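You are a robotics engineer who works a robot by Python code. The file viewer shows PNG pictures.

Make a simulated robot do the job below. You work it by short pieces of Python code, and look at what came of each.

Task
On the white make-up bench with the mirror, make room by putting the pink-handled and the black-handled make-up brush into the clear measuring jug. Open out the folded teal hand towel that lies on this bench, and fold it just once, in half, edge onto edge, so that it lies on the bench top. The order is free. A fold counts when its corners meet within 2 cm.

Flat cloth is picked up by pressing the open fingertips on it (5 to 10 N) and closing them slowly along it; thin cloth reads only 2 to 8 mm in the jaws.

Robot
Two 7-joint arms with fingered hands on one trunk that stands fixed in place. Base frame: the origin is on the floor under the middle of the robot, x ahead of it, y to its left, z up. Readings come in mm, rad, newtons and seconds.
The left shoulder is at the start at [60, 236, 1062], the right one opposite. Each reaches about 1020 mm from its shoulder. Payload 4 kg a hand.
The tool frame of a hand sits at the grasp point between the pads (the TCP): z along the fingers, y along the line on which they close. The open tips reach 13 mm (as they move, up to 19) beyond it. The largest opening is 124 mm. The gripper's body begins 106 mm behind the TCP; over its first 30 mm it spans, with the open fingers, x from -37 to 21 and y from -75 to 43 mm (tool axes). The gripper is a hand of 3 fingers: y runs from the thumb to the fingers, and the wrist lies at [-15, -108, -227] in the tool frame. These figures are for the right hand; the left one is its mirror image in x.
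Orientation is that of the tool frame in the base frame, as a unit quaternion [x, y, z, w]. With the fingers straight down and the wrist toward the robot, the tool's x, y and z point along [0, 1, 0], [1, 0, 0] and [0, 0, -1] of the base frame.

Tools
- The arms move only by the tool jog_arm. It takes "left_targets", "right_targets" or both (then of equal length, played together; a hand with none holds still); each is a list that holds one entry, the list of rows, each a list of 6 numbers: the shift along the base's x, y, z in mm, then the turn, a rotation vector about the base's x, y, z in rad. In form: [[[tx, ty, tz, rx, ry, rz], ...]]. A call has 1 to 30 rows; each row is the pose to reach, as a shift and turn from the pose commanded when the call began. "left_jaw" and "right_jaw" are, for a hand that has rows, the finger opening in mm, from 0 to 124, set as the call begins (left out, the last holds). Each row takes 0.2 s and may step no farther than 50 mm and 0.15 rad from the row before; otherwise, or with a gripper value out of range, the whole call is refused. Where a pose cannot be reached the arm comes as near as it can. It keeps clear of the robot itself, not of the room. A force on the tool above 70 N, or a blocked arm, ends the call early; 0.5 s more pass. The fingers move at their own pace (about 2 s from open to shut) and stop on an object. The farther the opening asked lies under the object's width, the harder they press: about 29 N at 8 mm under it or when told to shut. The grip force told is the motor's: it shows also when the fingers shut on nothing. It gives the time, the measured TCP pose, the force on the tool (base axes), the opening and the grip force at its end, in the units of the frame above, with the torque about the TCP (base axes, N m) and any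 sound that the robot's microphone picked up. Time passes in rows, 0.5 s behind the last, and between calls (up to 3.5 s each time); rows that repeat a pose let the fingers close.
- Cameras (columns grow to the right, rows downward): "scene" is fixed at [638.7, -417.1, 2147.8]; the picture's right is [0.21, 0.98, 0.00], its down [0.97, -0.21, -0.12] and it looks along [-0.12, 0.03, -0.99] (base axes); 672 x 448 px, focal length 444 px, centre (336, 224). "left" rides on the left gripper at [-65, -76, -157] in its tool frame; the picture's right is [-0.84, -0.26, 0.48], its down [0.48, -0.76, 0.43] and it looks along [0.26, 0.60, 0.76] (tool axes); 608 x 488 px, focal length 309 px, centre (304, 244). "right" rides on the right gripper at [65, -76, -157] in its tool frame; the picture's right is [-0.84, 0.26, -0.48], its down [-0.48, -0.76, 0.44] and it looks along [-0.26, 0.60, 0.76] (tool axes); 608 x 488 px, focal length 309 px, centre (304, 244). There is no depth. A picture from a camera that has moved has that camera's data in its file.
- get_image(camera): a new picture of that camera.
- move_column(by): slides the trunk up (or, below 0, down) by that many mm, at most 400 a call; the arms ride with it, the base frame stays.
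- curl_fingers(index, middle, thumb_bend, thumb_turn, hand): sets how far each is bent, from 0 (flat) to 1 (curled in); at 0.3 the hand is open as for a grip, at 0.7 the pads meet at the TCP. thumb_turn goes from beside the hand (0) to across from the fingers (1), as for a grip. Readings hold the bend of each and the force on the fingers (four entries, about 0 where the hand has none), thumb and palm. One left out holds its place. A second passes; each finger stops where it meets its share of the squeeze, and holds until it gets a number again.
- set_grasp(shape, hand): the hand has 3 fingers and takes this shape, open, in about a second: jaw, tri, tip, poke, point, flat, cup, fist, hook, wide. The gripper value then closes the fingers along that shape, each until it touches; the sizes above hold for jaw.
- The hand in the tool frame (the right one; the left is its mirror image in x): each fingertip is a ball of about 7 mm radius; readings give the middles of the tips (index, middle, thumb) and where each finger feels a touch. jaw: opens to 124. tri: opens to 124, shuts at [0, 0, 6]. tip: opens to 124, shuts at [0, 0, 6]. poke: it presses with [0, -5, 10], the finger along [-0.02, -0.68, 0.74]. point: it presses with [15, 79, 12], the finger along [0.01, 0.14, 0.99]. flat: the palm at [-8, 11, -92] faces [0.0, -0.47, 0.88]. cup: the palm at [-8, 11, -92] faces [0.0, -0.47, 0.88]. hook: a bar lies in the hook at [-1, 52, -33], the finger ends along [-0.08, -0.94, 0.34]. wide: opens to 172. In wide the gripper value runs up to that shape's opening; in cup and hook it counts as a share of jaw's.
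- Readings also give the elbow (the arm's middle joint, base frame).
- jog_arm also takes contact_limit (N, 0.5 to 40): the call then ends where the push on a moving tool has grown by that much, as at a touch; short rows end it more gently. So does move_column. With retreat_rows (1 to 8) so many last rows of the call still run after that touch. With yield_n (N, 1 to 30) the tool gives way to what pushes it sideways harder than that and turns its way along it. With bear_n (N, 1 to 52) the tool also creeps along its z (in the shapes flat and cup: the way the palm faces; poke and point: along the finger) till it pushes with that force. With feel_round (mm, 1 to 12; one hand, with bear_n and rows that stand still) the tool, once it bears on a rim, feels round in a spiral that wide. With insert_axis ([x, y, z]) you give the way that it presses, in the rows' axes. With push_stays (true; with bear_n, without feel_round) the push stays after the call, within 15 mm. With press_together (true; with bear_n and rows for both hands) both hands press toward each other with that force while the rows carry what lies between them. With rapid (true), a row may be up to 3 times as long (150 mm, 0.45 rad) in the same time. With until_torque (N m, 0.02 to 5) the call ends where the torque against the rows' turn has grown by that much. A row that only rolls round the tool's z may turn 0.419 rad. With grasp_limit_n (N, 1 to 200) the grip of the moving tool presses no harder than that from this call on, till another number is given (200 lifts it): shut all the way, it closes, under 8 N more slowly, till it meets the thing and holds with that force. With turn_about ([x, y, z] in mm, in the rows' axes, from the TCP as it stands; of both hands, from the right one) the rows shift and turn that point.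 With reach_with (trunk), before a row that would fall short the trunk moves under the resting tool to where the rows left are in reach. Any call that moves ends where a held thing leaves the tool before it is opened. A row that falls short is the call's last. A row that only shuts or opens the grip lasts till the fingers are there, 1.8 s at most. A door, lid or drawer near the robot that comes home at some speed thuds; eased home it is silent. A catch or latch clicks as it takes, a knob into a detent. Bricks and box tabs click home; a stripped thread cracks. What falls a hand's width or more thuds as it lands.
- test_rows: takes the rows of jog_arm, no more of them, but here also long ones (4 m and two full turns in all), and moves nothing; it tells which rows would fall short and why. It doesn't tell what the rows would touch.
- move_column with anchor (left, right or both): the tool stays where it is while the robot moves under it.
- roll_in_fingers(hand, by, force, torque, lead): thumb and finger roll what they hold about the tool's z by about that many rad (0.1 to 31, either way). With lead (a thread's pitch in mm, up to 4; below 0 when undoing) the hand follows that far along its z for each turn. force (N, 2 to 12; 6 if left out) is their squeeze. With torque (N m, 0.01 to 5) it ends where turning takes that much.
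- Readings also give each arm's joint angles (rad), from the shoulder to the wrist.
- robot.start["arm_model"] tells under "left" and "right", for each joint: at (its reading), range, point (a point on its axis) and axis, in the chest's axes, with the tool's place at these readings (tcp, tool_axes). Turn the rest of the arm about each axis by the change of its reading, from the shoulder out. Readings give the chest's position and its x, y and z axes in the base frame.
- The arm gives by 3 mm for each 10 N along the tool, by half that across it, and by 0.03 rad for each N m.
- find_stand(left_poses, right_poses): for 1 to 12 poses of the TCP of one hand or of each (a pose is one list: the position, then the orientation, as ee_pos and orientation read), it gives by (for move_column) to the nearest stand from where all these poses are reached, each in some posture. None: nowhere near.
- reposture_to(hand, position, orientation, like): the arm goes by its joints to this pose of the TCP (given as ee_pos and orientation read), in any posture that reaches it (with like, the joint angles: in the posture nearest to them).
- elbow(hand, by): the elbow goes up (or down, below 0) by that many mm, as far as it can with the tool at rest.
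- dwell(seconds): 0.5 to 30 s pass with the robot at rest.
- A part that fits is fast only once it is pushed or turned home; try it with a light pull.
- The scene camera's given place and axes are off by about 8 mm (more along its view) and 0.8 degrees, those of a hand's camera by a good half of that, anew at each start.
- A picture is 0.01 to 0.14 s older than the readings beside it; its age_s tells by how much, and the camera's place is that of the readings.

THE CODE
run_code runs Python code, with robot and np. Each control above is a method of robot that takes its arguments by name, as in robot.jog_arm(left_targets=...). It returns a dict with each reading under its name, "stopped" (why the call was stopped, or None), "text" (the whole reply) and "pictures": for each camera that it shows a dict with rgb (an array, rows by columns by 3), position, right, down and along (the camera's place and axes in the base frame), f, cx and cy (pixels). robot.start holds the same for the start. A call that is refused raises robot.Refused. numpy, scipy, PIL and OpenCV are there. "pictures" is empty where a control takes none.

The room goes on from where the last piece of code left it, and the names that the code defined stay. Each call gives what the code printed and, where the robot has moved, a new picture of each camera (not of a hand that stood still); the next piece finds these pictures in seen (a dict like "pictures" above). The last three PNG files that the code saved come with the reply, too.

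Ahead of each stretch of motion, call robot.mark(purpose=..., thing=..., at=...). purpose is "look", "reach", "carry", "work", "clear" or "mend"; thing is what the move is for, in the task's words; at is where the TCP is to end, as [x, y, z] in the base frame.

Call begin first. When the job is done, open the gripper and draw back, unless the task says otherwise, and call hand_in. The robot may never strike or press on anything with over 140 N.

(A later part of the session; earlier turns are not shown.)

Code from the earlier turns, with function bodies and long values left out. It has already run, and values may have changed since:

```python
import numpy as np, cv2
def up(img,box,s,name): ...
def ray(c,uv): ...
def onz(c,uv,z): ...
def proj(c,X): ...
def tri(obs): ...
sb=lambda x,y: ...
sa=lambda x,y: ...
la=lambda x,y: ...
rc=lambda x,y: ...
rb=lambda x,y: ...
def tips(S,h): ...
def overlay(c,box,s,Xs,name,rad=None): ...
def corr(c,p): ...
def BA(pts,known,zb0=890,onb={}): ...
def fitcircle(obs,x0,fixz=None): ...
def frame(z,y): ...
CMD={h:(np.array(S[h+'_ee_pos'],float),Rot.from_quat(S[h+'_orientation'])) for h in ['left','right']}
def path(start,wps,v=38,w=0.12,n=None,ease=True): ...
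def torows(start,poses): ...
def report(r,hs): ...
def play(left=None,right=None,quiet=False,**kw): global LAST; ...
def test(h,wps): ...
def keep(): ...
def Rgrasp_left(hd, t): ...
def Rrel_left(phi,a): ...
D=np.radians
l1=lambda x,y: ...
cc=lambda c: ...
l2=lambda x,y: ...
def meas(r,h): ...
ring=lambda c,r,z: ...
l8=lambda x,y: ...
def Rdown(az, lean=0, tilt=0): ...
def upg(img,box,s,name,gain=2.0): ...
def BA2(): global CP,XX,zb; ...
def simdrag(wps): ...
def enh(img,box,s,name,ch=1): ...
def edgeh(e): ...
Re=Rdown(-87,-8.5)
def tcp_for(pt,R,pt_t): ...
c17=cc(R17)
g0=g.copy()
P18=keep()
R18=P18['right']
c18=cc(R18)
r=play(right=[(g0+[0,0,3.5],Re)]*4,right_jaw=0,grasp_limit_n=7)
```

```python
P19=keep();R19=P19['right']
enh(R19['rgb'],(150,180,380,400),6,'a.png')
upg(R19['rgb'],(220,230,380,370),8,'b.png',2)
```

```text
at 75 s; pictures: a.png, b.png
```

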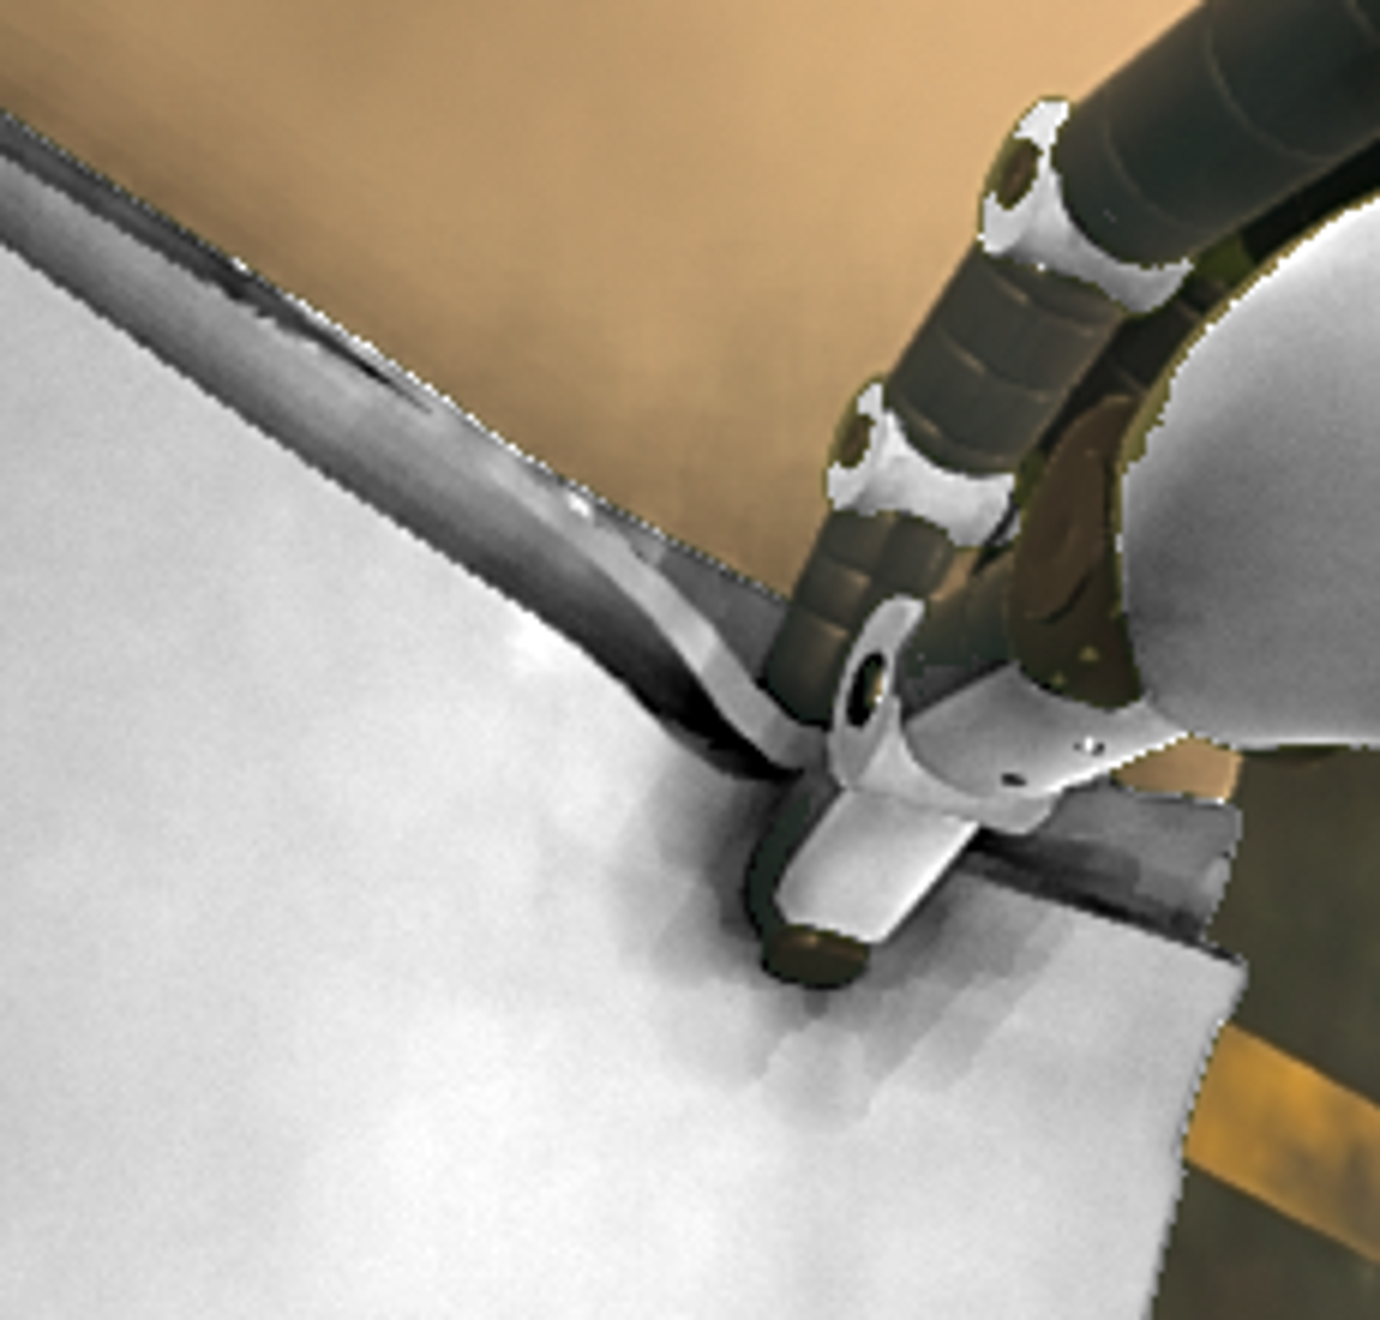

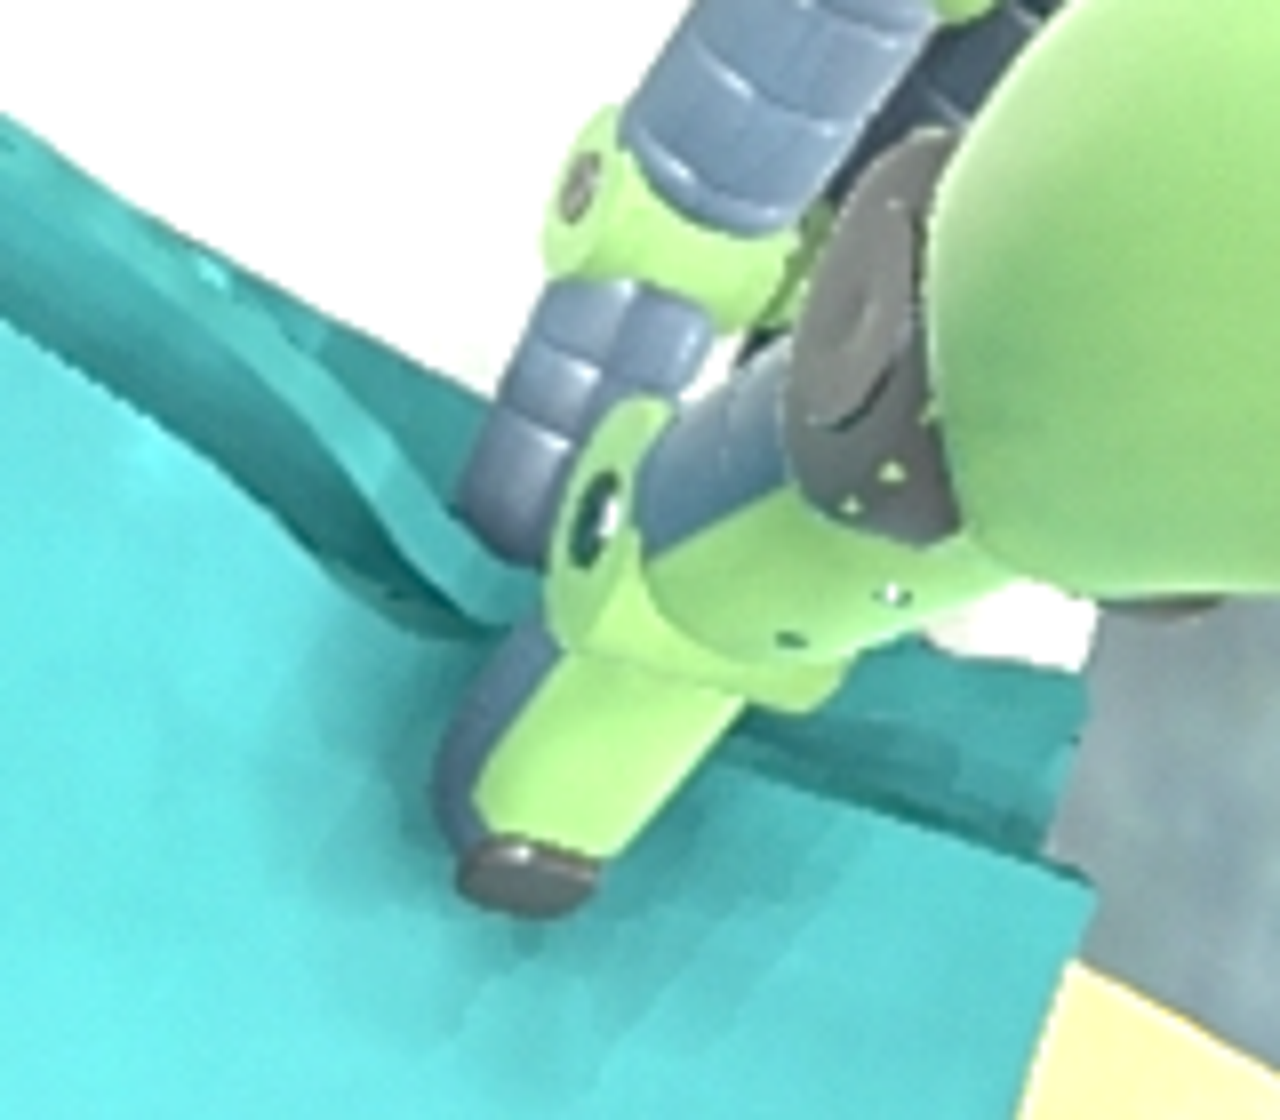

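```python
def arc(th,Rr,x): return np.array([x,-500-Rr*np.cos(D(th)),902+Rr*np.sin(D(th))])
robot.mark(purpose="work",thing="teal hand towel",at=[495,-175,915])
r=play(right=[(g0+[0,0,3.5],Re)]*2,right_jaw=0,grasp_limit_n=22,quiet=True);print(r['right_width'],r['right_grasp_force'])
wps=[(arc(3,404,505),Re),(arc(10,398,505),Re),(arc(20,394,506),Rdown(-87,-10)),(arc(30,390,508),Rdown(-87,-12))]
r=play(right=path(CMD['right'],wps,v=22))
```

```text
2.5 22.0
stopped: None t 78.5
right pos [508.7, -837.5, 1096.0] F [-0.3, 0.7, -0.5] w 0.7 gf 22.3 ff [0.0, 0.0, 0.1, 0.0, 0.0, 0.1]
   tips [[6.6, 6.3, 4.2], [-9.0, 7.3, 4.5], [-1.0, -7.4, 7.0]] q [0.909, 0.581, 0.33, 0.737, -0.773, 1.309, 0.831] elb [219.7, -518.5, 1287.9]
at 78 s; pictures: scene, right
```

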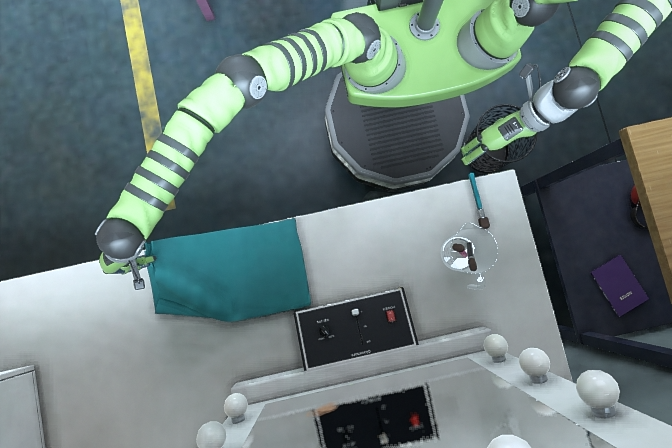

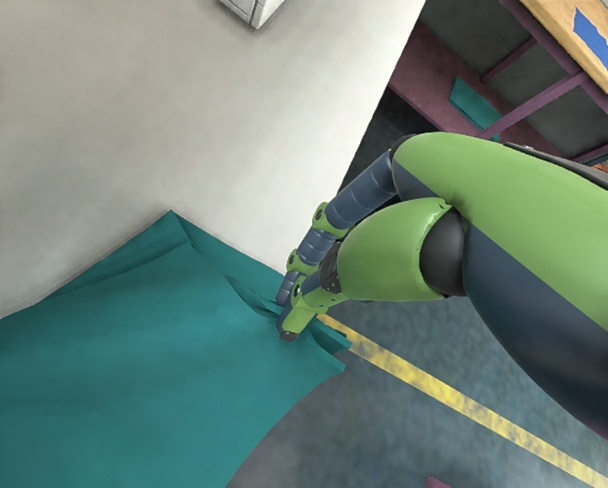

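```python
P20=keep();R20=P20['right']
enh(R20['rgb'],(0,190,380,488),4,'a.png')
enh(P20['scene']['rgb'],(90,205,330,350),6,'b.png')
L20=robot.get_image(camera='left')['pictures']['left'];L20['name']='left'
up(L20['rgb'],(190,0,400,150),6,'c.png')
```

```text
at 79 s; pictures: a.png, b.png, c.png
```

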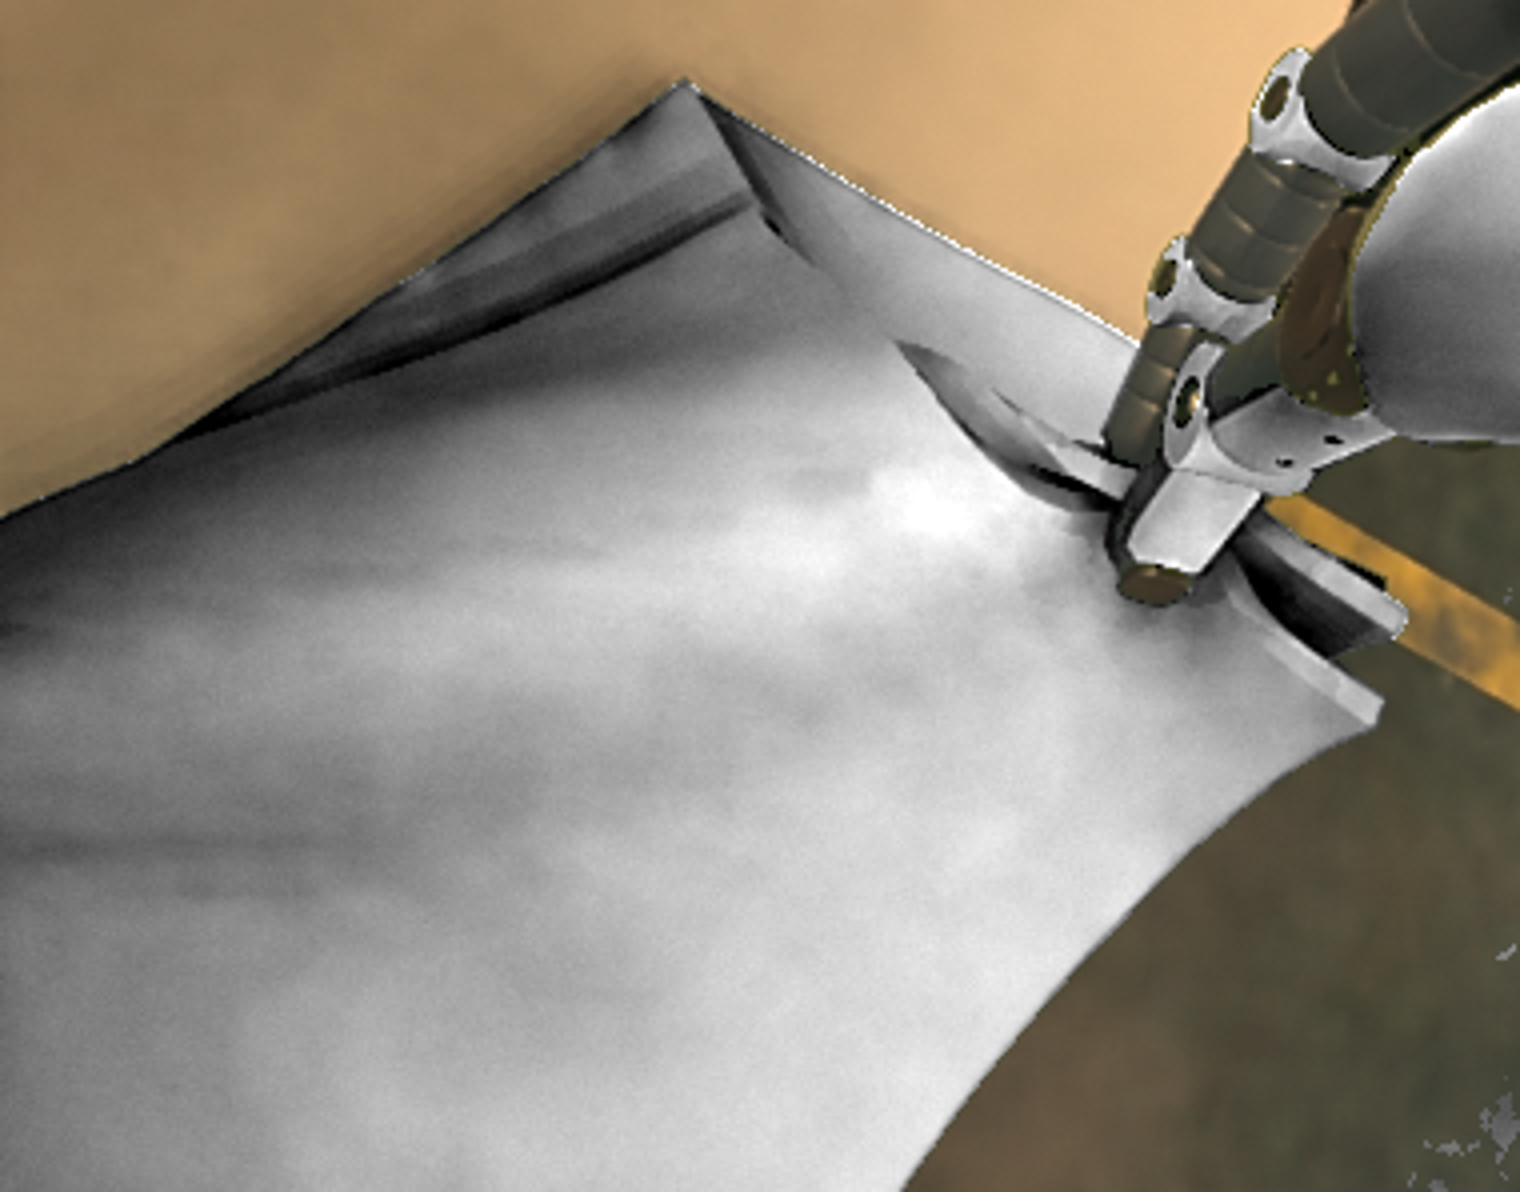

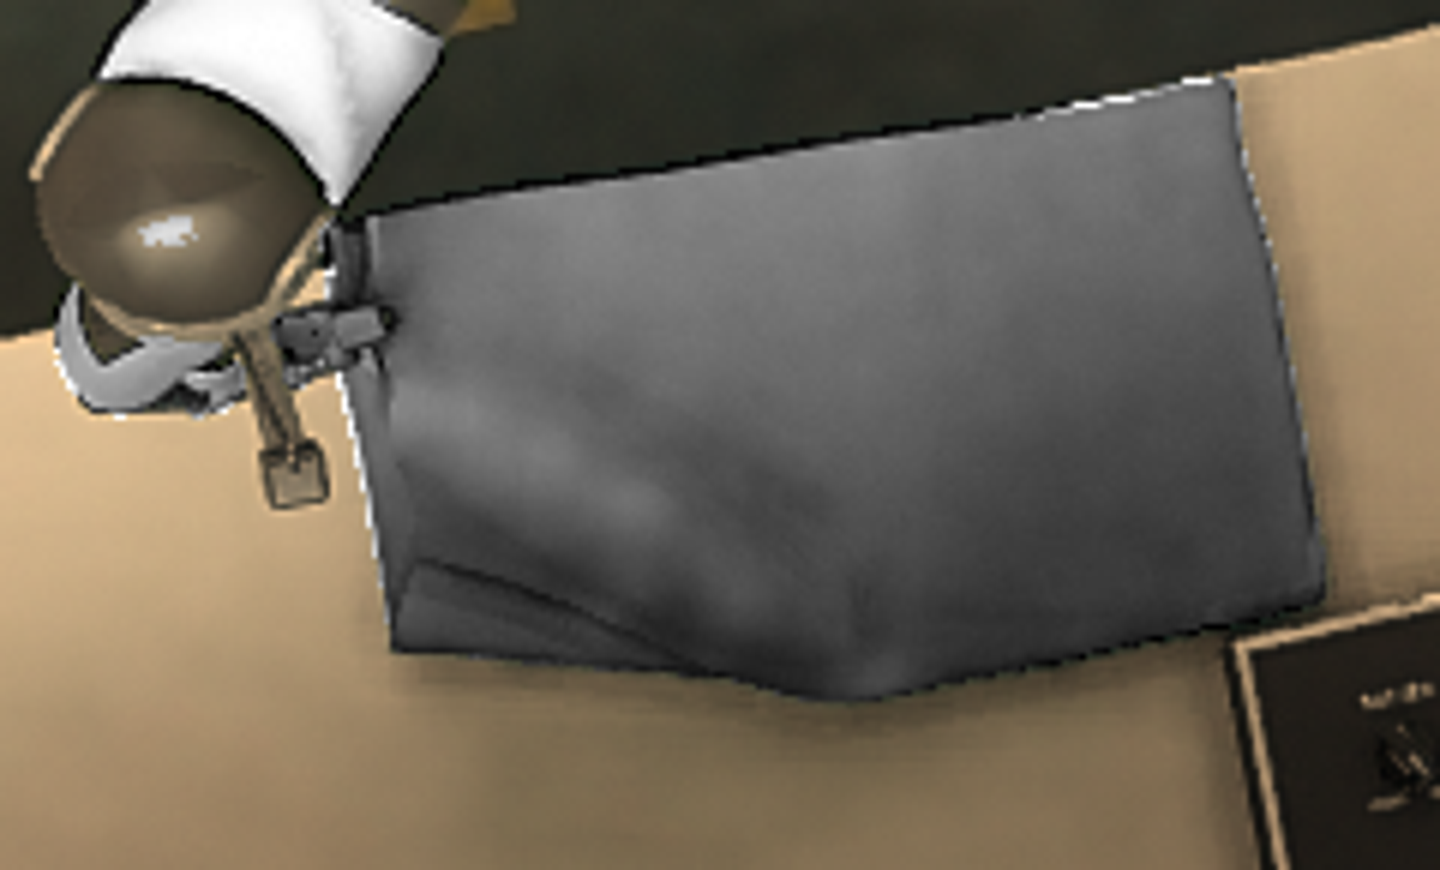

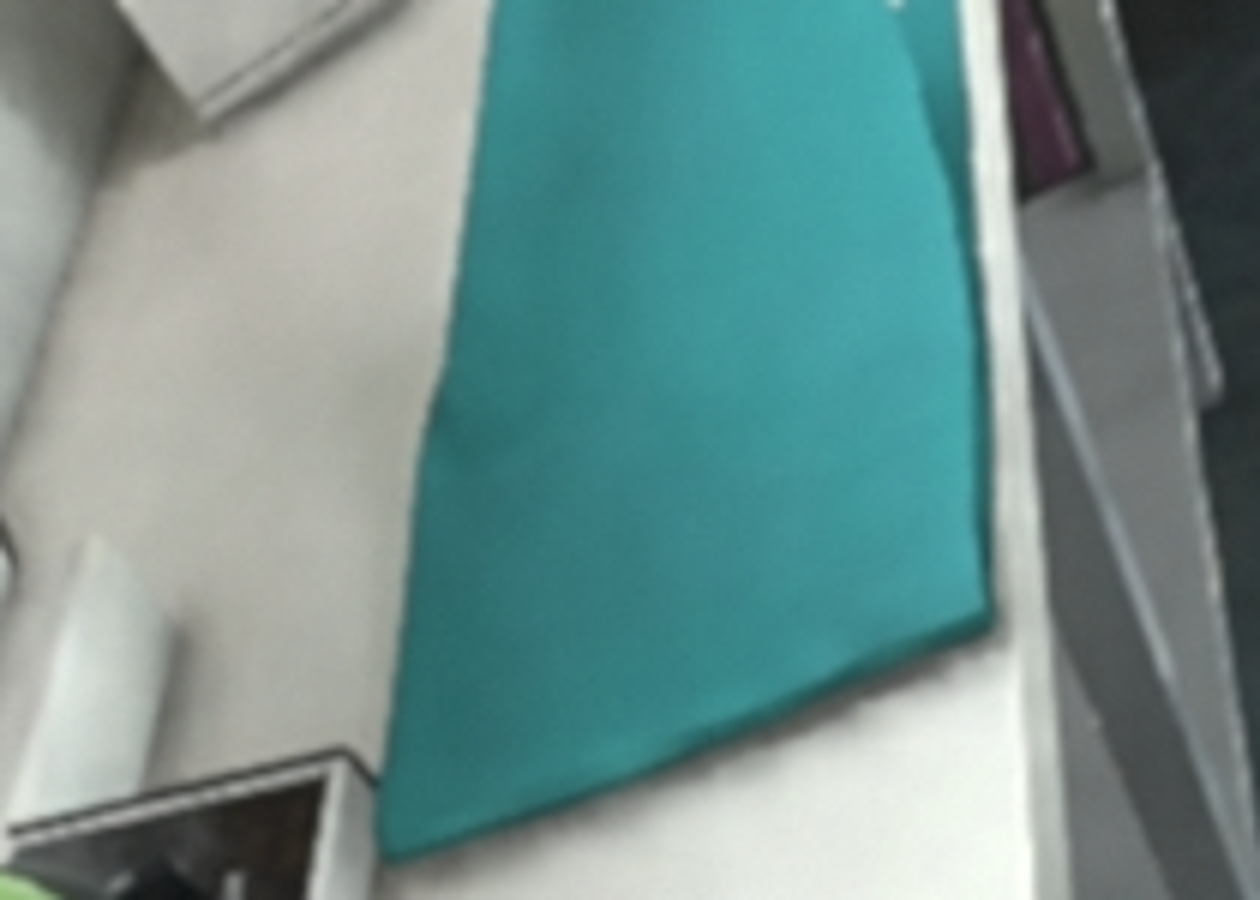

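```python
robot.mark(purpose="mend",thing="teal hand towel",at=[505,-907,909])
wps=[(arc(20,396,506),Rdown(-87,-10)),(arc(10,402,505),Re),(arc(3.5,408,505),Re),(g0+[0,-1,4.5],Re)]
r=play(right=path(CMD['right'],wps,v=22),quiet=True)
Re2=Rdown(-87,-4)
g1=tcp_for([506,-939,902],Re2,np.array([-0.5,42,5.0]));print(g1,g1+Re2.apply([0,-43,5.8]))
r=play(right=path(CMD['right'],[(g1+[0,0,3],Re2)],n=6),right_jaw=70)
print(np.round(tips(r,'right'),1))
```

```text
[ 504.32481295 -897.48186561  909.91759215] [ 502.05867433 -854.24136483  907.13124903]
stopped: None t 83.3
right pos [504.8, -896.6, 911.6] F [0.0, 0.1, -0.9] w 70.4 gf 0.0 ff [0.0, 0.1, 0.0, 0.1, 0.0, 0.0]
   tips [[7.8, 42.2, 4.7], [-8.6, 42.1, 4.9], [0.4, -43.8, 5.6]] q [0.977, 0.705, 0.209, 0.983, -0.918, 0.859, 1.051] elb [228.1, -547.7, 1238.8]
[[ 514.8 -937.9  903.9]
 [ 498.4 -938.6  903.7]
 [ 502.9 -852.5  909.2]]
at 83 s; pictures: scene, right
```

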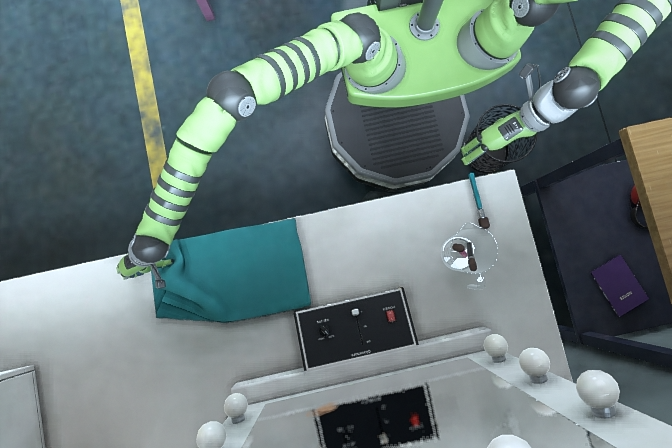

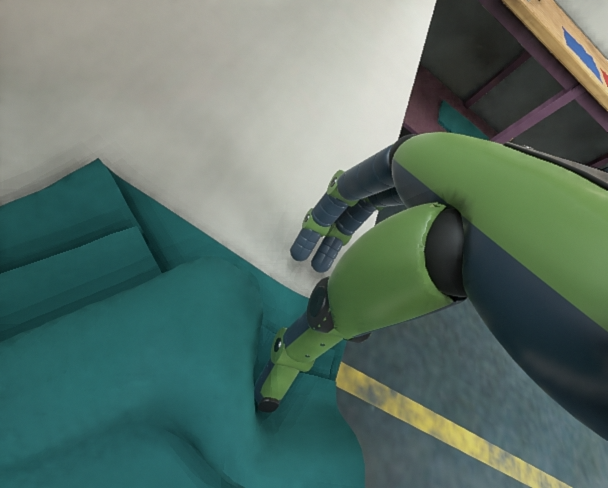

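```python
P21=keep();R21=P21['right']
enh(R21['rgb'],(0,140,400,488),4,'a.png')
enh(P21['scene']['rgb'],(110,205,330,340),7,'b.png')
L21=robot.get_image(camera='left')['pictures']['left'];L21['name']='left'
up(L21['rgb'],(220,0,380,130),8,'c.png')
```

```text
at 83 s; pictures: a.png, b.png, c.png
```

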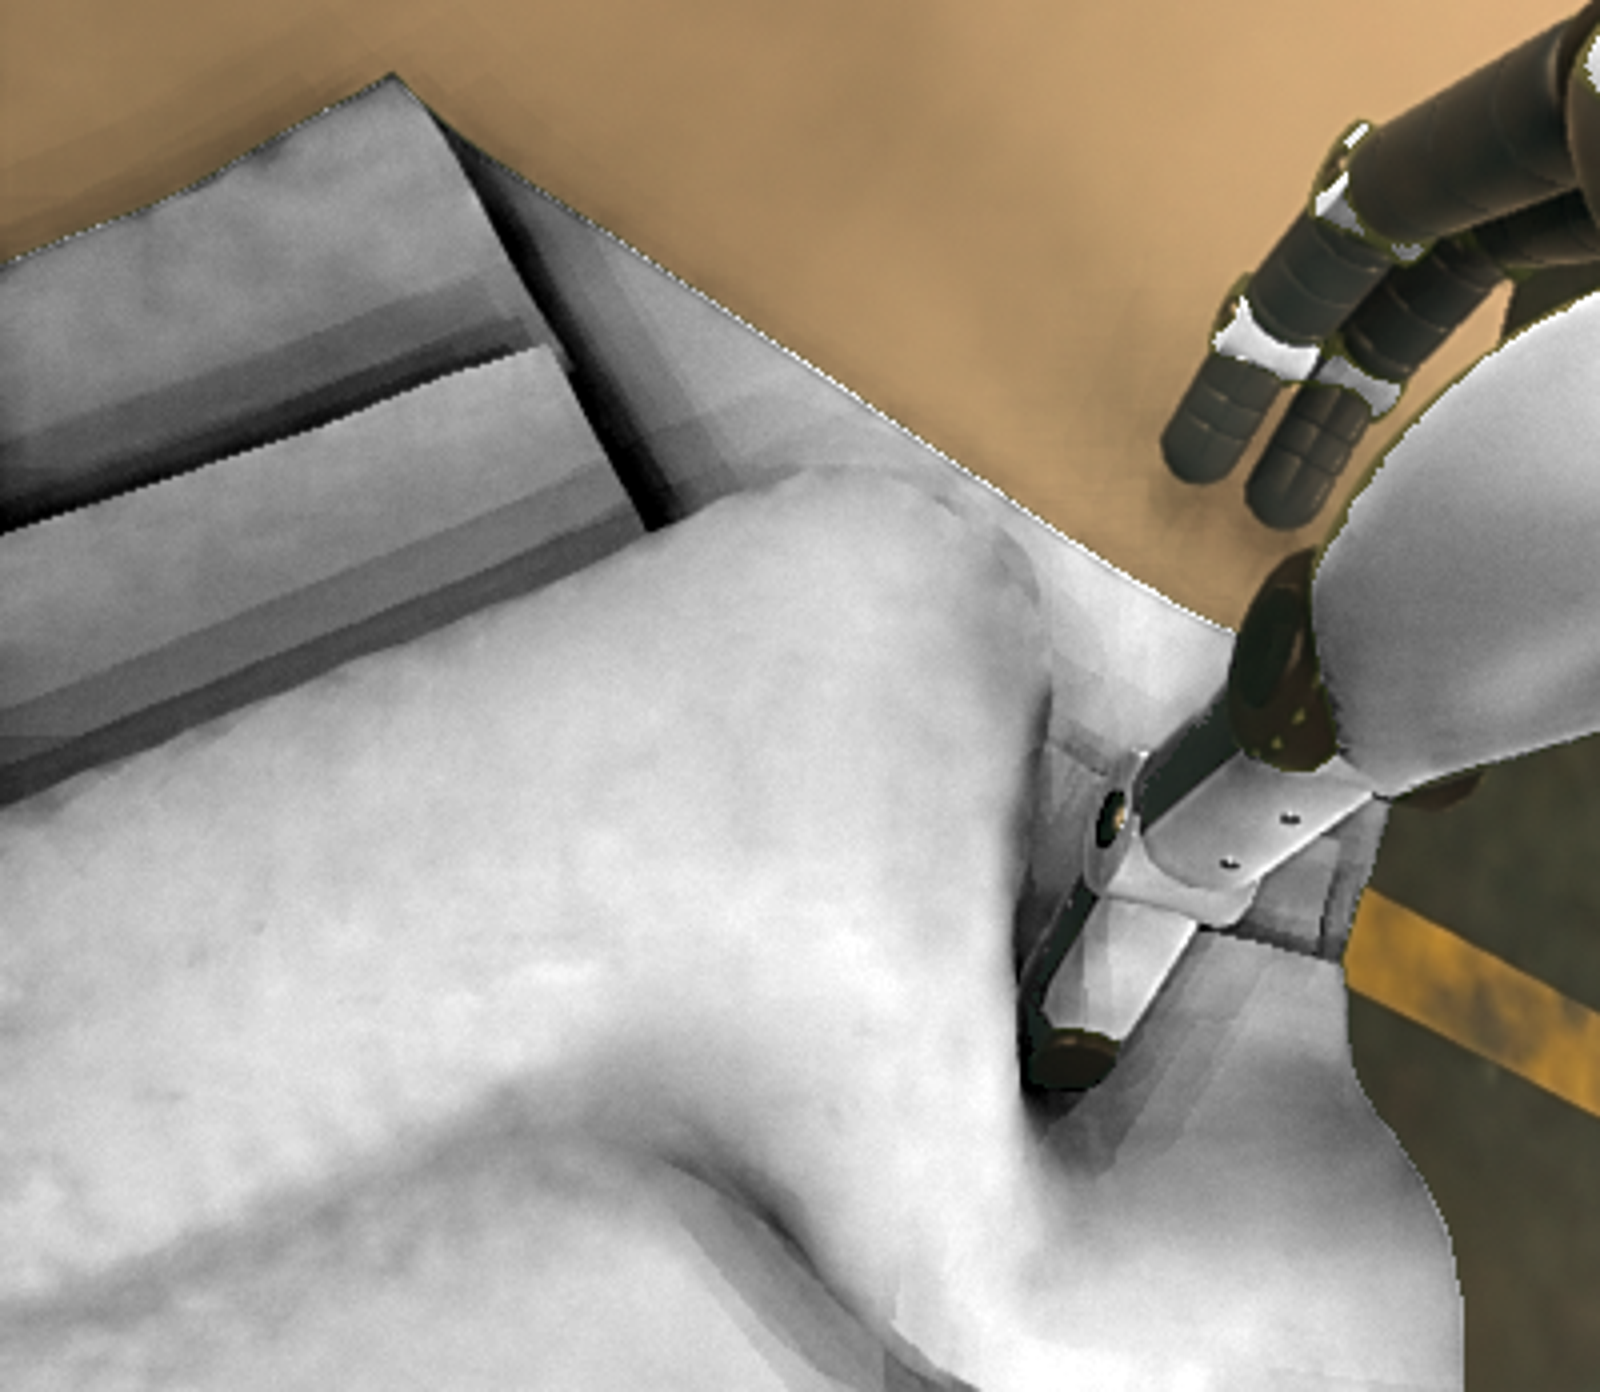

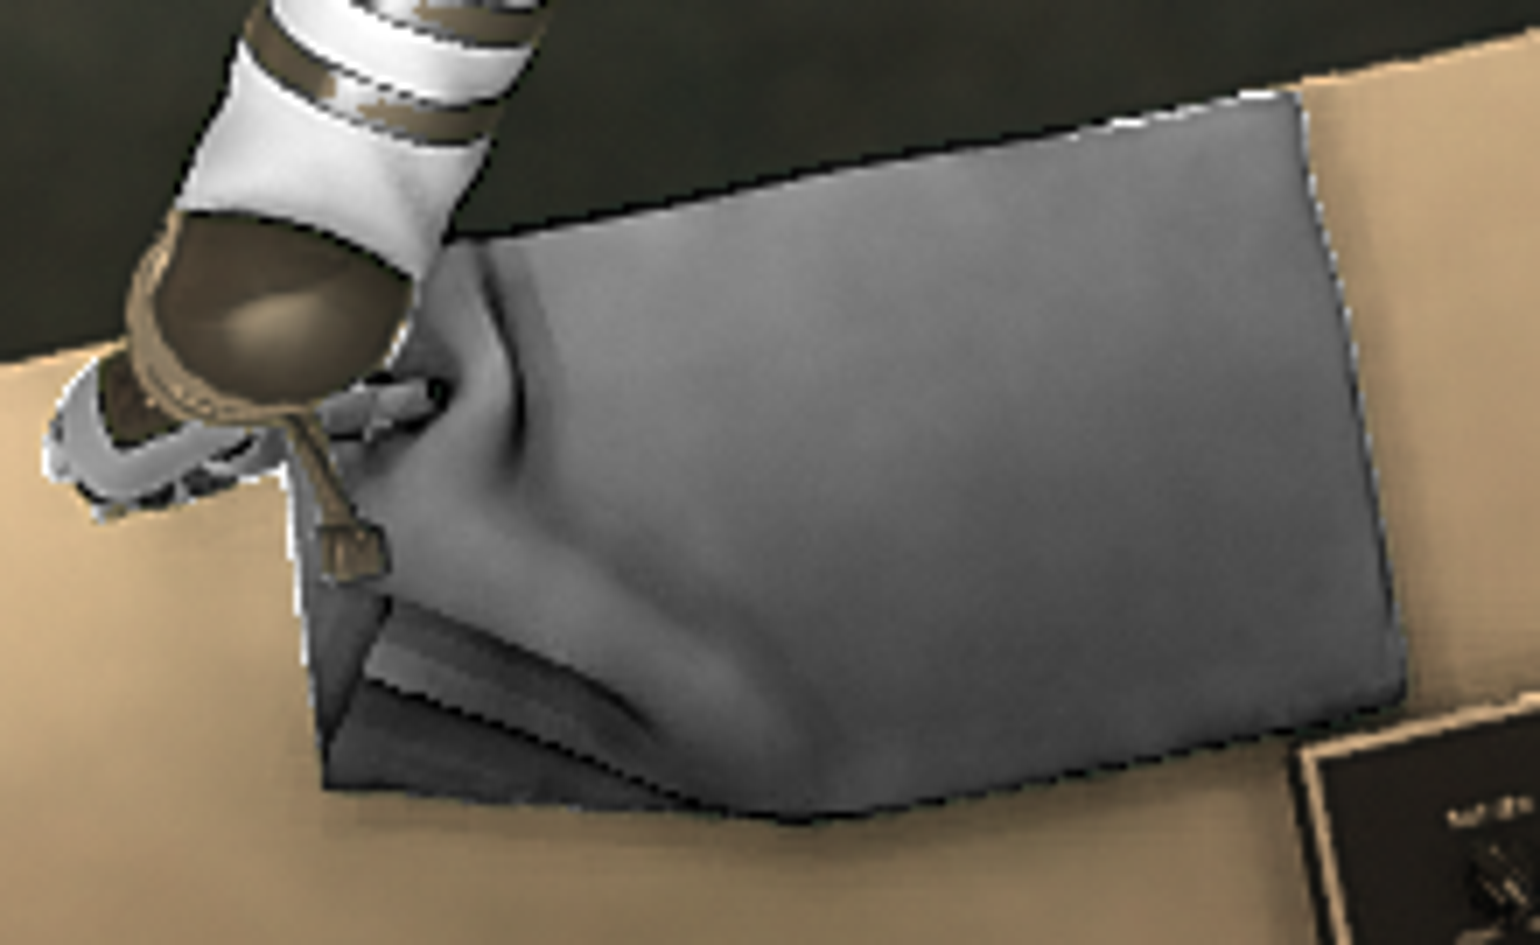

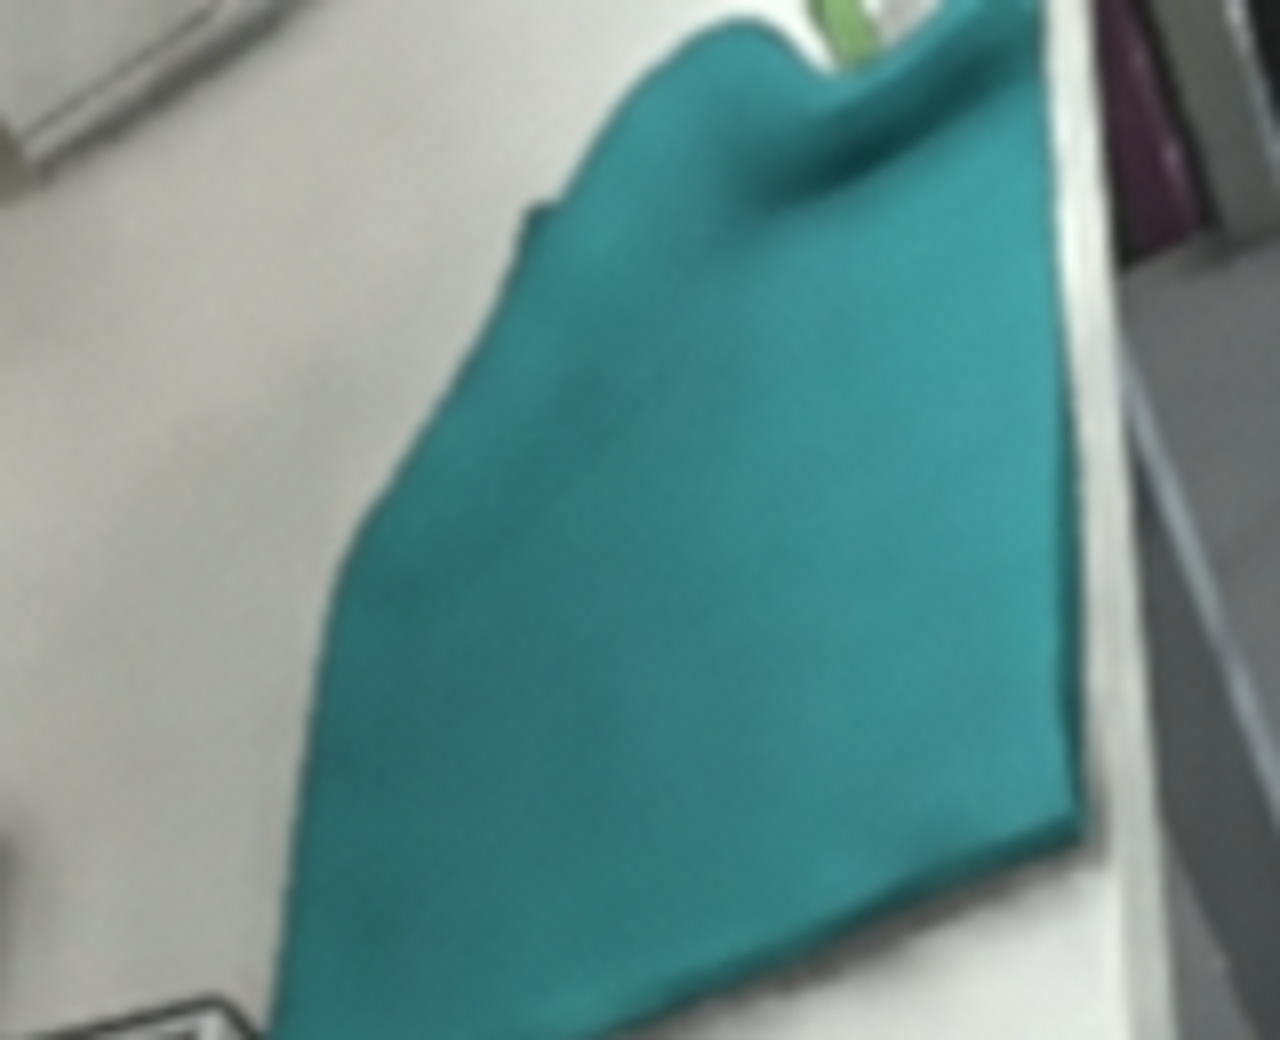

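```python
c21=cc(R21);q=lambda x,y:(x/4,140+y/4);s21=cc(P21['scene']);sq=lambda x,y:(110+x/7,205+y/7)
print('L1 edge',[np.round(onz(c21,q(*p),883.5),1) for p in [(470,145),(800,365),(1100,560),(1235,635)]])
print('L1 front',[np.round(onz(c21,q(*p),883.5),1) for p in [(1388,805),(1345,955)]])
print('L3 edge',[np.round(onz(c21,q(*p),894.5),1) for p in [(1052,742),(1105,772),(1300,832),(1335,840),(1322,945)]])
print('L4',[np.round(onz(c21,q(*p),900),1) for p in [(1200,930),(1340,965),(1350,1050)]])
print('C12',tri([(c21,q(392,72)),(s21,sq(325,788))]),'C34',tri([(c21,q(548,345)),(s21,sq(365,678))]))
enh(R21['rgb'],(240,290,380,440),9,'a.png')
```

```text
L1 edge [array([ 635.3, -927.4,  883.5]), array([ 576.9, -923.6,  883.5]), array([ 517.7, -920.6,  883.5]), array([ 489.6, -921.2,  883.5])]
L1 front [array([ 450.8, -907.5,  883.5]), array([ 451.2, -880.6,  883.5])]
L3 edge [array([ 515.4, -885.4,  894.5]), array([ 505.9, -885.2,  894.5]), array([ 471.6, -891.5,  894.5]), array([ 465.1, -893.2,  894.5]), array([ 462.2, -877.4,  894.5])]
L4 [array([ 485.2, -869.7,  900. ]), array([ 461.4, -874.5,  900. ]), array([ 456. , -864.3,  900. ])]
C12 (array([ 641.37441657, -919.28180984,  903.2725998 ]), [[-2.0, 1.4], [-0.5, 0.0]]) C34 (array([ 603.45634045, -896.68959247,  903.00392675]), [[-1.0, 1.2], [-0.3, 0.1]])
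at 83 s; pictures: a.png
```

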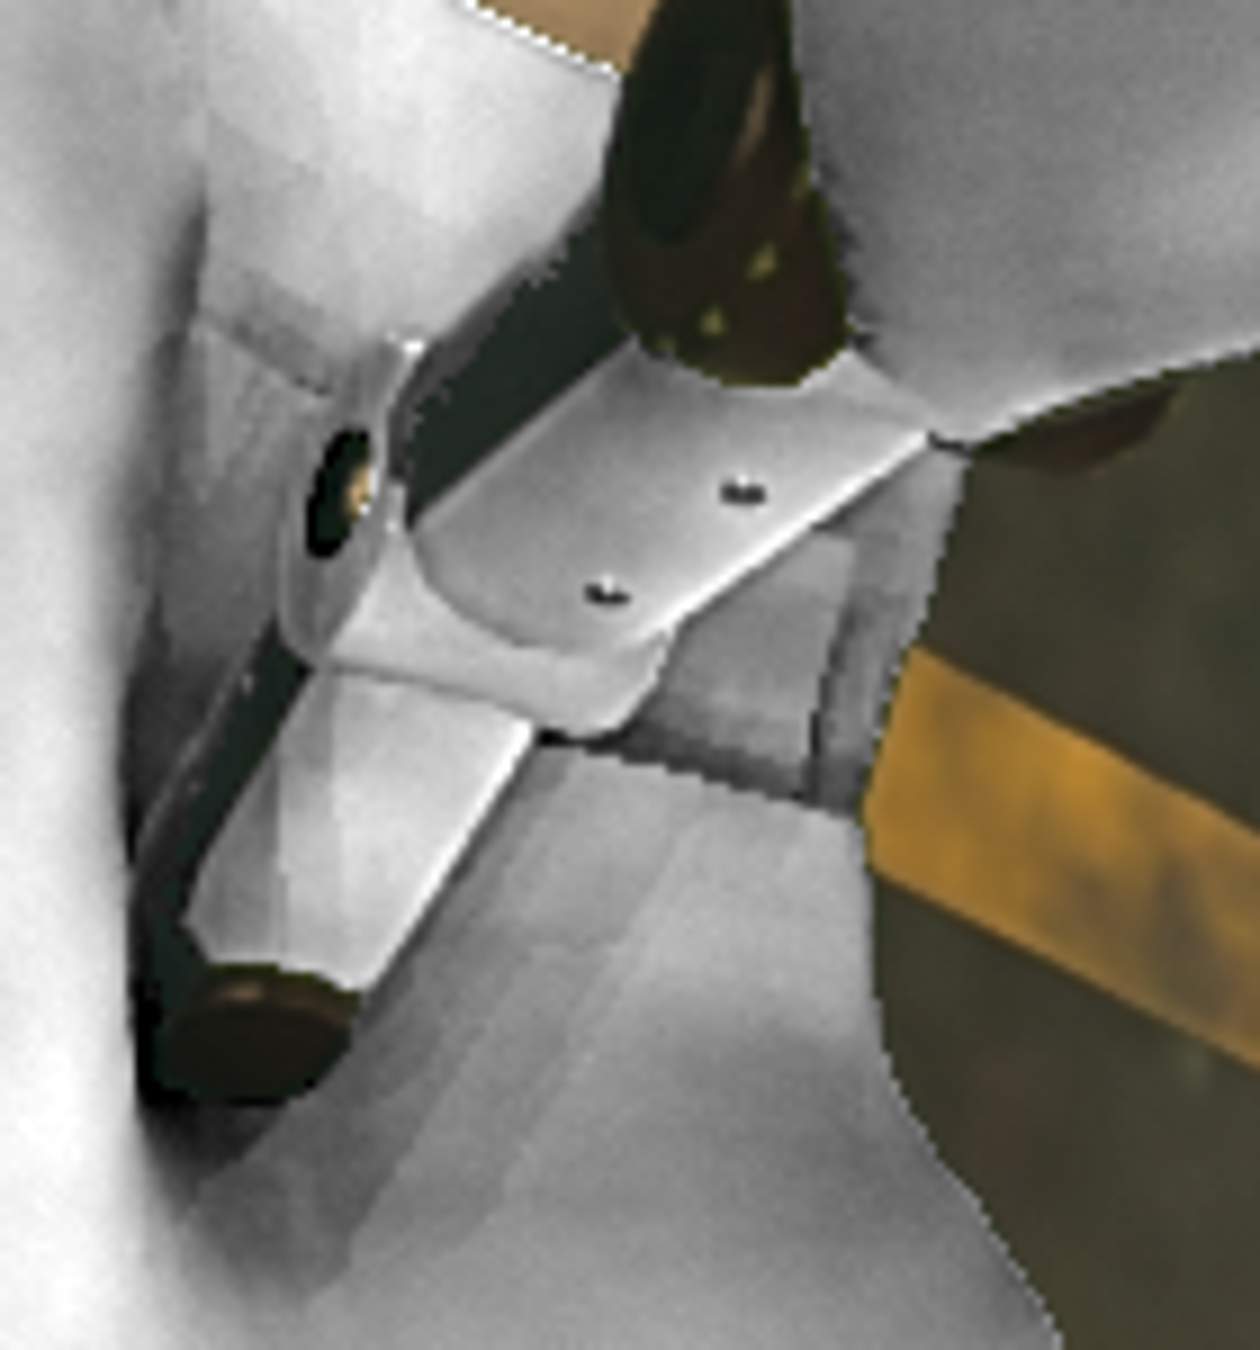

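```python
Re3=Rdown(-97,-6)
g2=tcp_for([489,-889,904.8],Re3,np.array([-0.5,25,5.0]));print(g2,g2+Re3.apply([0,-26,8.3]))
p0=CMD['right'][0]
robot.mark(purpose="reach",thing="teal hand towel",at=np.round(g2).tolist())
po=path(CMD['right'],[(p0+[-3,3,14],Re2),(g2+[0,0,20],Re3),(g2+[0,0,6],Re3)],v=10)+[(g2+[0,0,2],Re3),(g2,Re3),(g2,Re3),(g2,Re3),(g2,Re3)]
r=play(right=po,right_jaw=36,grasp_limit_n=200)
print(np.round(tips(r,'right'),1))
```

```text
[ 492.46262226 -864.90195929  912.38582106] [ 495.71959942 -838.37600902  906.84902937]
stopped: None t 86.0
right pos [493.7, -864.5, 912.8] F [-0.5, 1.1, 3.2] w 36.8 gf 0.1 ff [0.0, 0.0, 0.0, 0.0, 0.1, 0.1]
   tips [[7.9, 25.3, 4.7], [-8.8, 24.3, 3.9], [0.6, -27.0, 9.1]] q [0.922, 0.642, 0.14, 1.103, -0.913, 0.915, 1.274] elb [227.8, -534.3, 1267.4]
[[ 498.5 -890.   905.5]
 [ 482.  -887.   906.3]
 [ 497.9 -837.   906.6]]
at 86 s; pictures: scene, right
```

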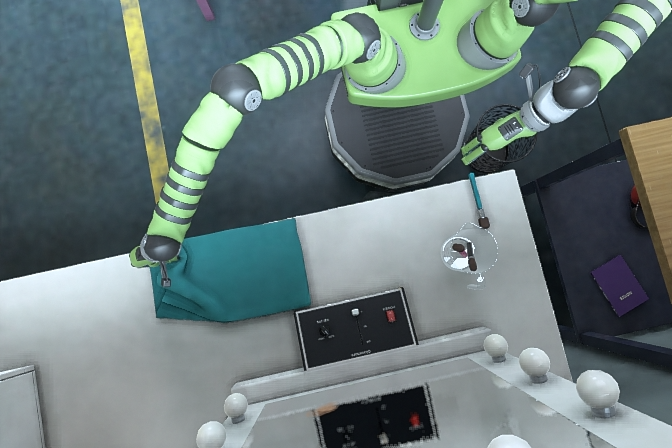

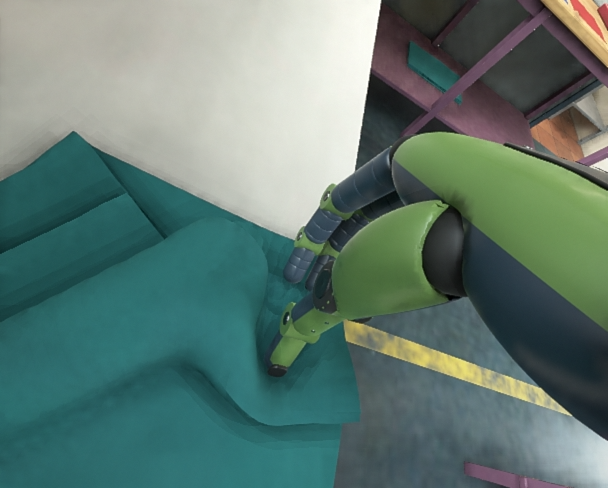

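```python
P22=keep();R22=P22['right']
enh(R22['rgb'],(220,220,380,440),6,'a.png')
upg(R22['rgb'],(240,250,370,390),9,'b.png',2.2)
```

```text
at 86 s; pictures: a.png, b.png
```

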